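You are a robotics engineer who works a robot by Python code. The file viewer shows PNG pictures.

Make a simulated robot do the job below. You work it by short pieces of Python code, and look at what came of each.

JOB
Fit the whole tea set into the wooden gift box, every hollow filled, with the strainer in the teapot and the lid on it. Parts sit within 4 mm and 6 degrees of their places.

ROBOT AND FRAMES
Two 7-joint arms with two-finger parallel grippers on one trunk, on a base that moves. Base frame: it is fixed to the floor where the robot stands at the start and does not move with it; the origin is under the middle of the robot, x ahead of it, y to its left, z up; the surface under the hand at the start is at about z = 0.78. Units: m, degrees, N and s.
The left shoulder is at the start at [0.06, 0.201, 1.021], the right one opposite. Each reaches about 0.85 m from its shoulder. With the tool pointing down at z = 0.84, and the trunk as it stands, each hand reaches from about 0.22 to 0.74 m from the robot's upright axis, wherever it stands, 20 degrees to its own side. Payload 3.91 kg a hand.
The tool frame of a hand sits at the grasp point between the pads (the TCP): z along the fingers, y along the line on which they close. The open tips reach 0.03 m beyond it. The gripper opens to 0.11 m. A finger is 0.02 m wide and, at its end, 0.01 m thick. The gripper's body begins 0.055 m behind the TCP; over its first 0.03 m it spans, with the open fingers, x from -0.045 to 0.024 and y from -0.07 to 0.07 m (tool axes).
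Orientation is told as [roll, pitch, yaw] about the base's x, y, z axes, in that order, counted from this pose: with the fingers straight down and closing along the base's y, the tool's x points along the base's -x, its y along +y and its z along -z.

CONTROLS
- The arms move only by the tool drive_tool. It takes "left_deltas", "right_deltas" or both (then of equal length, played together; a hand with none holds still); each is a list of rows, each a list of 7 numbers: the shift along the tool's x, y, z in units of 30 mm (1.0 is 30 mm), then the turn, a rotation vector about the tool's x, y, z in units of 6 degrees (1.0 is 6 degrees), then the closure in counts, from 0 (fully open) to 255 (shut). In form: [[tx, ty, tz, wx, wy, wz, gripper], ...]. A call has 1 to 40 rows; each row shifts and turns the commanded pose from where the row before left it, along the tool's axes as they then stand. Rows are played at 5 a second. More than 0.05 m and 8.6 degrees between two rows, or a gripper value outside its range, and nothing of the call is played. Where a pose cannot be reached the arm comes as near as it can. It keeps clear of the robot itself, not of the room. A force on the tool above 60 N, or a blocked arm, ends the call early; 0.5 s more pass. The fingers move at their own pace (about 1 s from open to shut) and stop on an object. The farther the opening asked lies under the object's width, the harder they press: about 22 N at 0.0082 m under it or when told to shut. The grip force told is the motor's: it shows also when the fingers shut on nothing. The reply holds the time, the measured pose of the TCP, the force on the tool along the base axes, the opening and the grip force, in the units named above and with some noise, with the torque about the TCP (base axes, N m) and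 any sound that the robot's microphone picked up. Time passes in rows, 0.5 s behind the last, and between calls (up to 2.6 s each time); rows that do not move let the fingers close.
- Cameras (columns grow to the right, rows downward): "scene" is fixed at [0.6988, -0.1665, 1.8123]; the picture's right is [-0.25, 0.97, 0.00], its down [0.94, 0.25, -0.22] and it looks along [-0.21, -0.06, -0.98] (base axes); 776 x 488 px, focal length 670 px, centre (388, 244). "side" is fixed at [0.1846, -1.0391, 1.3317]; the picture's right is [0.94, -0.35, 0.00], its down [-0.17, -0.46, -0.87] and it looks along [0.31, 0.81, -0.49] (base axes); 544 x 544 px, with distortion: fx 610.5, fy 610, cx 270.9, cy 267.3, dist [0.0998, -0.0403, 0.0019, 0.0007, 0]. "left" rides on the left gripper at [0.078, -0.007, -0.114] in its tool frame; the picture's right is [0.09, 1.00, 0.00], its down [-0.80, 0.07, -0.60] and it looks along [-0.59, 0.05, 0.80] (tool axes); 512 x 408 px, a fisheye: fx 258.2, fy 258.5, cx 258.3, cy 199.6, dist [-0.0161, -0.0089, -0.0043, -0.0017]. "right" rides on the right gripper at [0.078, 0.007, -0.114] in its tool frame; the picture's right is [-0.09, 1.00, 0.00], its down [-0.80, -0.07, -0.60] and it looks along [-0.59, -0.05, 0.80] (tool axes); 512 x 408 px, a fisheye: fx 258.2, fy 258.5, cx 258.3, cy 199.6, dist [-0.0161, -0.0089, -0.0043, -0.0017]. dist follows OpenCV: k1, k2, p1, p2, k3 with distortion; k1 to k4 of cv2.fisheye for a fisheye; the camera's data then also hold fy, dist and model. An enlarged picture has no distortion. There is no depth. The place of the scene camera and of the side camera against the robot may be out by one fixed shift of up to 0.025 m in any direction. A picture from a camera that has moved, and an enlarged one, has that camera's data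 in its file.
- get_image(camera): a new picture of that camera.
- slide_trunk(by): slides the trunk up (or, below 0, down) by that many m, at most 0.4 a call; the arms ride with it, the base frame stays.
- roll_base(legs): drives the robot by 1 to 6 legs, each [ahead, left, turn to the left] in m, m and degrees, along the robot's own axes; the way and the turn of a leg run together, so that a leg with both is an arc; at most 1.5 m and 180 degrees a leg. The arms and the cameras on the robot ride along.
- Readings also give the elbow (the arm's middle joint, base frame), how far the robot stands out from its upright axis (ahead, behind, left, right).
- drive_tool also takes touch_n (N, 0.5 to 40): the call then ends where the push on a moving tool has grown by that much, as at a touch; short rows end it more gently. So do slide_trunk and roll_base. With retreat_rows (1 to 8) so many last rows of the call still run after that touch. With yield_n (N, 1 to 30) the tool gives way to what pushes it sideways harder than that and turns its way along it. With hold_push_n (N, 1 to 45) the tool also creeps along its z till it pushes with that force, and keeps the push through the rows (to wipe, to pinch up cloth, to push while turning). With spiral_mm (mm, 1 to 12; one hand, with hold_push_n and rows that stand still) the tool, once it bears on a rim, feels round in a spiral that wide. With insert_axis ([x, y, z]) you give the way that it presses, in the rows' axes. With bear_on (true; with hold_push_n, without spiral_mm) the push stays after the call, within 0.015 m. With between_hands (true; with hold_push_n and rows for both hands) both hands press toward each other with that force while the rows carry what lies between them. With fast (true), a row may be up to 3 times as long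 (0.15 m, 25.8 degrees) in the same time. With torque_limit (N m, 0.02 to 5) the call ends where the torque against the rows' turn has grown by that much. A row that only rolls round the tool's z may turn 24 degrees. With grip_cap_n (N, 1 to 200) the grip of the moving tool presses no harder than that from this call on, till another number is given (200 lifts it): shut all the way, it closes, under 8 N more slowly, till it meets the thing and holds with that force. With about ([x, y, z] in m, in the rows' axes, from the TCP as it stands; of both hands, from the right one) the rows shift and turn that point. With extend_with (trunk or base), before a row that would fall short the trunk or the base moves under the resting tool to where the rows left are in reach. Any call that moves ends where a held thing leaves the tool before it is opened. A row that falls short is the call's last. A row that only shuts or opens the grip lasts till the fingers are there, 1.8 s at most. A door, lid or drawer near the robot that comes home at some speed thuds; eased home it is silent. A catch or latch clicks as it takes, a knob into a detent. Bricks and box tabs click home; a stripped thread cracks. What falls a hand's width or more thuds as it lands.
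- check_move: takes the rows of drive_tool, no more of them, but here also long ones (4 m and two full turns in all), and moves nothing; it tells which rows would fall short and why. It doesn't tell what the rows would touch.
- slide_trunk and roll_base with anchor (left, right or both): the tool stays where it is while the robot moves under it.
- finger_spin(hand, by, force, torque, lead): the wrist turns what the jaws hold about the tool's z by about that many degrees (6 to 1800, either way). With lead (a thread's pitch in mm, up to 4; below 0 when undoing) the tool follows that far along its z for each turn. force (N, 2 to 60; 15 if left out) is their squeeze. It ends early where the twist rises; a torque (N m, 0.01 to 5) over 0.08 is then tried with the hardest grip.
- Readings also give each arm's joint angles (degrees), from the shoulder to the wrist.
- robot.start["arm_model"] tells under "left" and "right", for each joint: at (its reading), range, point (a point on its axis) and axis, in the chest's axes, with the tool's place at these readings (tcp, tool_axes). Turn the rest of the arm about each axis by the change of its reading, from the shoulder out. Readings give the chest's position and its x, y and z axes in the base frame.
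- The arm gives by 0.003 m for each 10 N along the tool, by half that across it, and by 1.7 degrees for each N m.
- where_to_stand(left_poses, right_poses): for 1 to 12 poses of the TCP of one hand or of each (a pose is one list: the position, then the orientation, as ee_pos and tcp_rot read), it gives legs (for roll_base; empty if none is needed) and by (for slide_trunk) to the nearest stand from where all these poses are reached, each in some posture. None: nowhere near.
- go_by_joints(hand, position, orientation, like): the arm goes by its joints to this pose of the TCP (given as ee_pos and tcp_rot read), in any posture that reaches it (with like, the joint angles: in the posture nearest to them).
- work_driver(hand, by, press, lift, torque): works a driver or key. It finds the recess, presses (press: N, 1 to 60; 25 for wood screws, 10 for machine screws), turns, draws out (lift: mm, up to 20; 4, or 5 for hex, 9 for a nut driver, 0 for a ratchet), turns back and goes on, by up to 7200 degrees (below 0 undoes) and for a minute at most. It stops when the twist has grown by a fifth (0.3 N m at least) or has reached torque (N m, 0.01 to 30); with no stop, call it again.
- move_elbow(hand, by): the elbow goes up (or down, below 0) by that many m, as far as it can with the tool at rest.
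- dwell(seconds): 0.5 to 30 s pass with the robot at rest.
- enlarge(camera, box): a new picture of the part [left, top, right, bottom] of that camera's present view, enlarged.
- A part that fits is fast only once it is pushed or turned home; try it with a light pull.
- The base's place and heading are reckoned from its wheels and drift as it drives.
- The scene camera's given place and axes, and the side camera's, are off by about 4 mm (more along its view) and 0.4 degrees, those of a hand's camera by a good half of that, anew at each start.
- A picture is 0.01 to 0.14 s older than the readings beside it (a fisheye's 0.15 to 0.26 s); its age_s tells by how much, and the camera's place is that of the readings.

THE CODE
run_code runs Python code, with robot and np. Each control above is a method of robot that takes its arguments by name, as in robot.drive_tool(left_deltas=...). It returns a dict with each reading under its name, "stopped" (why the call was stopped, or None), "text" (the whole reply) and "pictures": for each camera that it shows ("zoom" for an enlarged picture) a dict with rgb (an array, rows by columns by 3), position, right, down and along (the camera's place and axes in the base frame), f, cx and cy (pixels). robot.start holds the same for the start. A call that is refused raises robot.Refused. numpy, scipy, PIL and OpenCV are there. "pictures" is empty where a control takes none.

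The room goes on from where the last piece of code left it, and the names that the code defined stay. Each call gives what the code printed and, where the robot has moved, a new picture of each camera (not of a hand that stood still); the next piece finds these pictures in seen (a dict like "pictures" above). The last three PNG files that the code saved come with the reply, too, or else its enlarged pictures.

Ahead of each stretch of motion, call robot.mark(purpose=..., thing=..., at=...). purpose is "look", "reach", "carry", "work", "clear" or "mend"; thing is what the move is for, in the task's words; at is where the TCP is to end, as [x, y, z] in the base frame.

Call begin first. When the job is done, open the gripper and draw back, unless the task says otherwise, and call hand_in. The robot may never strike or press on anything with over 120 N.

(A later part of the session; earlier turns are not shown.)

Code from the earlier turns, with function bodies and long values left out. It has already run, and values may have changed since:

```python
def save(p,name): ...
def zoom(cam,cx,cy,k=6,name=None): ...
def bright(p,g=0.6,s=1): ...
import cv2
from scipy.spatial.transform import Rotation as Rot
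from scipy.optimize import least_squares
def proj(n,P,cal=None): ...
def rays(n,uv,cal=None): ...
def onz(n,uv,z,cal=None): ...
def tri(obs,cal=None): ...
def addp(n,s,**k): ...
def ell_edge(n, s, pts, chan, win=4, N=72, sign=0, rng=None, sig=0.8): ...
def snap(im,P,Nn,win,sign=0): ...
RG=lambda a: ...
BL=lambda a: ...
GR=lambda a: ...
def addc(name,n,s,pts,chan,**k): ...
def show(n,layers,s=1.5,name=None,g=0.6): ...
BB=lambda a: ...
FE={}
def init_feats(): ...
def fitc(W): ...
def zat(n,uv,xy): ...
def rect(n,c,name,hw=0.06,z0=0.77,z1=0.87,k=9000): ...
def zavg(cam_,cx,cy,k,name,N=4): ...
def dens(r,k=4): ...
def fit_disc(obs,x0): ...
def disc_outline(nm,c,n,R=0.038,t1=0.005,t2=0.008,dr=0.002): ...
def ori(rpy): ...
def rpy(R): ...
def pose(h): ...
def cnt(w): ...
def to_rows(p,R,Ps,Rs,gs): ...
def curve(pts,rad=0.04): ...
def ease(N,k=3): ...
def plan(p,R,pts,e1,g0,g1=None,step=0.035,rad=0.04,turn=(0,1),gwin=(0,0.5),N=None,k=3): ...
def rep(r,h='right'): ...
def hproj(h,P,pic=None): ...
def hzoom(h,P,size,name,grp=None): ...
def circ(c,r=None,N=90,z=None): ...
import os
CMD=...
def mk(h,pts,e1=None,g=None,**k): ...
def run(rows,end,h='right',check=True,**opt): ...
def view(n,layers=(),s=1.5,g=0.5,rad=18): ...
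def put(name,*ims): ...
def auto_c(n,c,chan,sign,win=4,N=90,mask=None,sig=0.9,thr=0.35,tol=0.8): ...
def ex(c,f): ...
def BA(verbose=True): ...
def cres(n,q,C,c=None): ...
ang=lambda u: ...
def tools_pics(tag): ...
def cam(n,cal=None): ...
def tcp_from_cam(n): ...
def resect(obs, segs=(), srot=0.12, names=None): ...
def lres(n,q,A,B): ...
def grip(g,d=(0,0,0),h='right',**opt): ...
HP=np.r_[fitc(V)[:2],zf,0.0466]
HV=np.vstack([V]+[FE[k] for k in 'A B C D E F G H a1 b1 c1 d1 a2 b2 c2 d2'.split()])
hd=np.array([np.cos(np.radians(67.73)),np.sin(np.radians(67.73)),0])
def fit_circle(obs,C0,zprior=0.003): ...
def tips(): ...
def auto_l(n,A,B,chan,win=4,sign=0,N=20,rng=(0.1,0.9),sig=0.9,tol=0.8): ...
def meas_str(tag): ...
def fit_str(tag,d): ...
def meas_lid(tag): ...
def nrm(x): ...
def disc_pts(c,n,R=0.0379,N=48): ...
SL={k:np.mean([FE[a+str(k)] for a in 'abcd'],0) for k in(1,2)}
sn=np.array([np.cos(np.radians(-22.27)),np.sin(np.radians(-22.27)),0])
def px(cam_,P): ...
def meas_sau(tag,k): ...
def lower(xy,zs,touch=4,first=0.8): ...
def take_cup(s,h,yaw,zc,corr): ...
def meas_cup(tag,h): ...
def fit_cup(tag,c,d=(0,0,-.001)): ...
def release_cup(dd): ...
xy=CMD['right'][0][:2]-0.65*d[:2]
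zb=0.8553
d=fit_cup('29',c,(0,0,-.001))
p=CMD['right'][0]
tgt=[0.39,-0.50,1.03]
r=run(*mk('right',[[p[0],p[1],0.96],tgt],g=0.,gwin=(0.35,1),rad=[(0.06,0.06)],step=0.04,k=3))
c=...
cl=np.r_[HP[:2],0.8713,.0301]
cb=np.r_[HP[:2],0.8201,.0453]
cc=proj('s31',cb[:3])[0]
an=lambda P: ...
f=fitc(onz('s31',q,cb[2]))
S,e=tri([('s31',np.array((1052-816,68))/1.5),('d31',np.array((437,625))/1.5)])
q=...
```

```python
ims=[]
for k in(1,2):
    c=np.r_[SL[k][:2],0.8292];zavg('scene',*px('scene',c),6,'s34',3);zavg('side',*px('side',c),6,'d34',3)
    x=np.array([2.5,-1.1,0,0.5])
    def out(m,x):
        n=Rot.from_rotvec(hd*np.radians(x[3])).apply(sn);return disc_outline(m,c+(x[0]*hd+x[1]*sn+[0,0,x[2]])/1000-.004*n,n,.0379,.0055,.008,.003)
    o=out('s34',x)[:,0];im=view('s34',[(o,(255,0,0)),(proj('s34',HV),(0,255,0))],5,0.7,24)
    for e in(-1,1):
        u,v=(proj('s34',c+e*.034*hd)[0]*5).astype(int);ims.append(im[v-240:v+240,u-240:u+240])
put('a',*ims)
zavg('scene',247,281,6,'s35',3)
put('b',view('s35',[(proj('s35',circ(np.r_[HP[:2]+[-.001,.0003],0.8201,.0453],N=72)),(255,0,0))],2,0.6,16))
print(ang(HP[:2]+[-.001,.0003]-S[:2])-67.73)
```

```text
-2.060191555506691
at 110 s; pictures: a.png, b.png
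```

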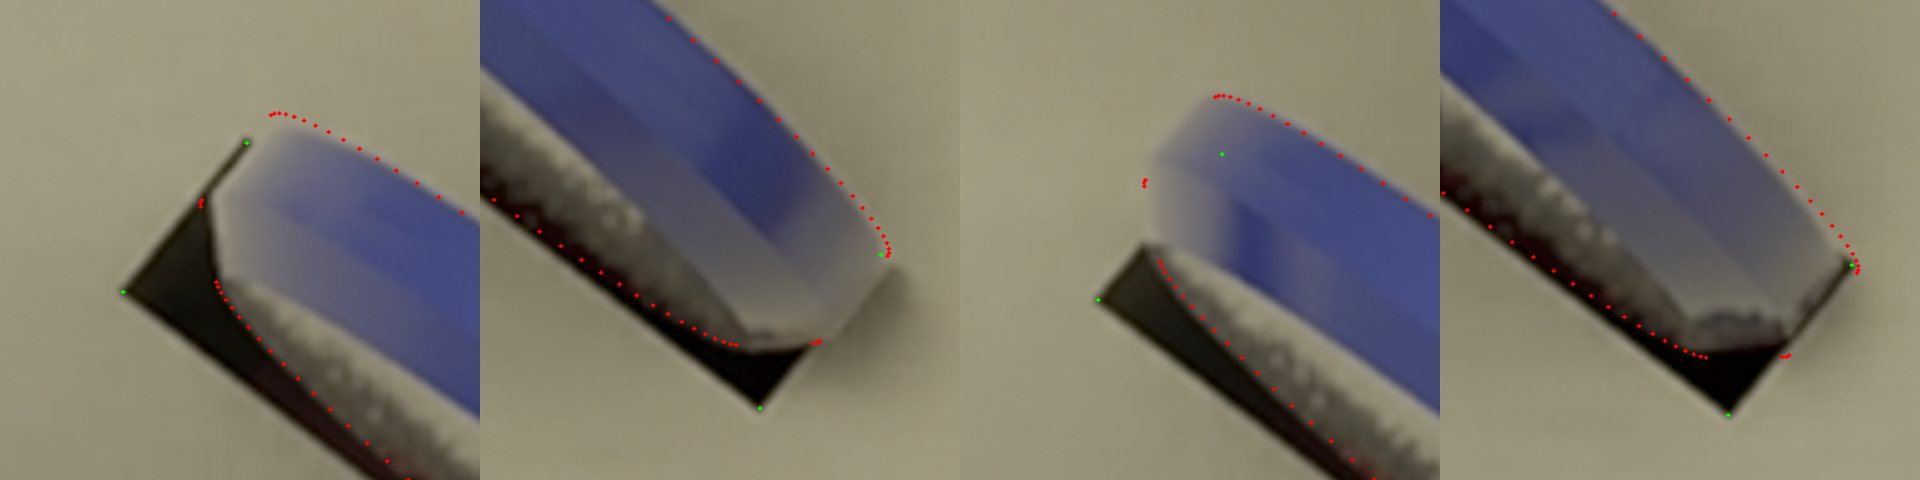

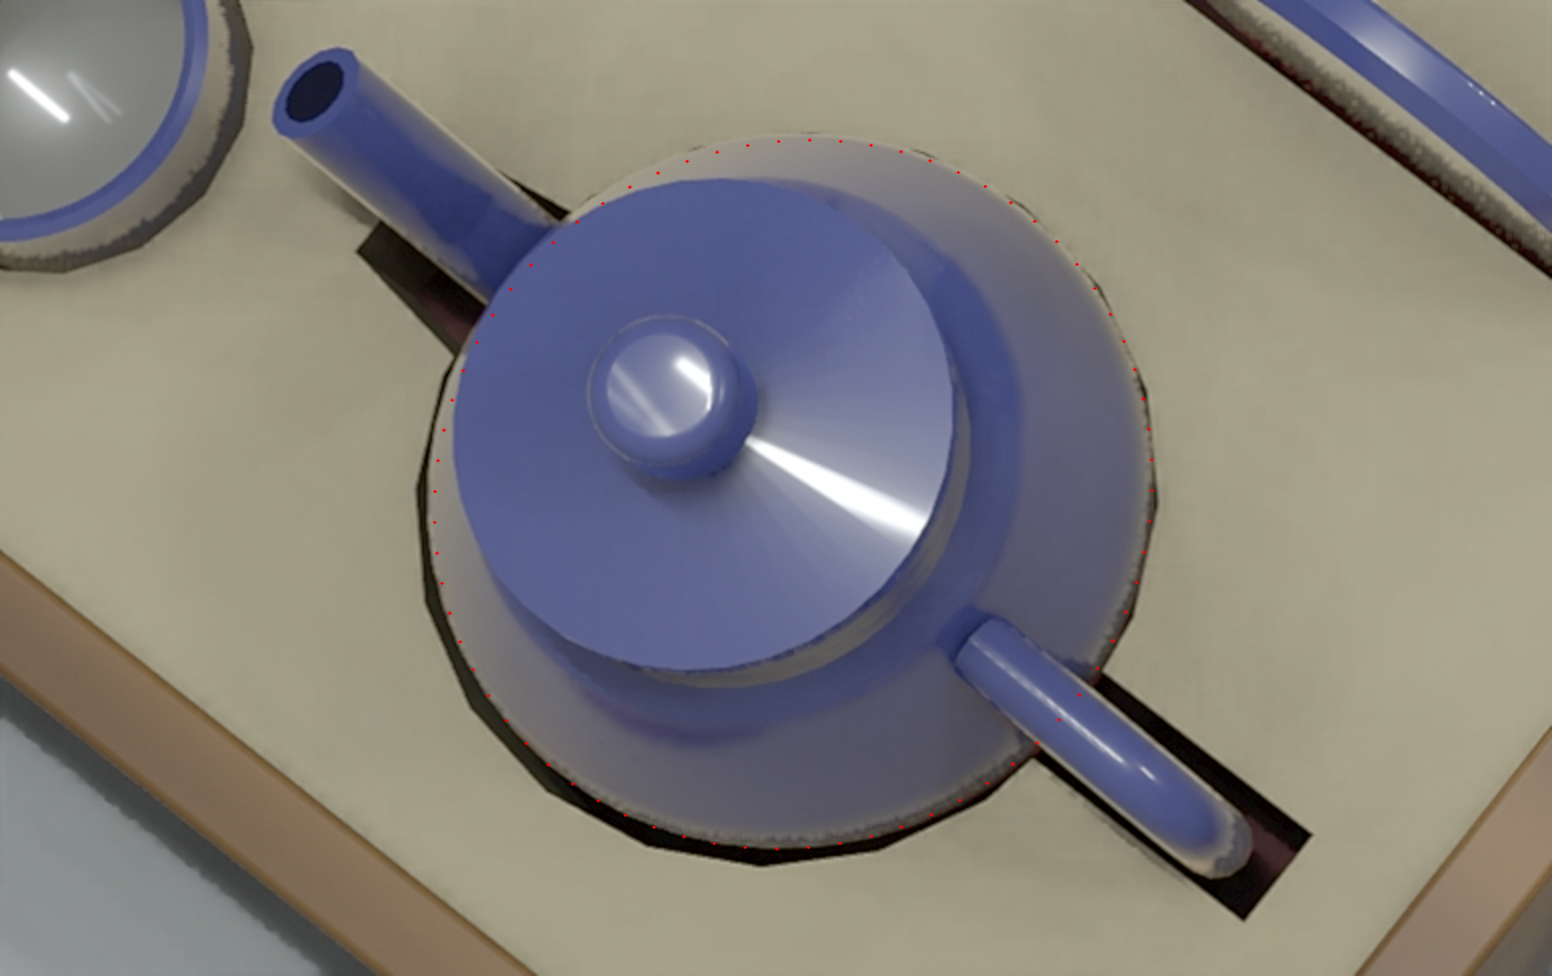

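Request:
hand_in()

```text
Handed in.
```

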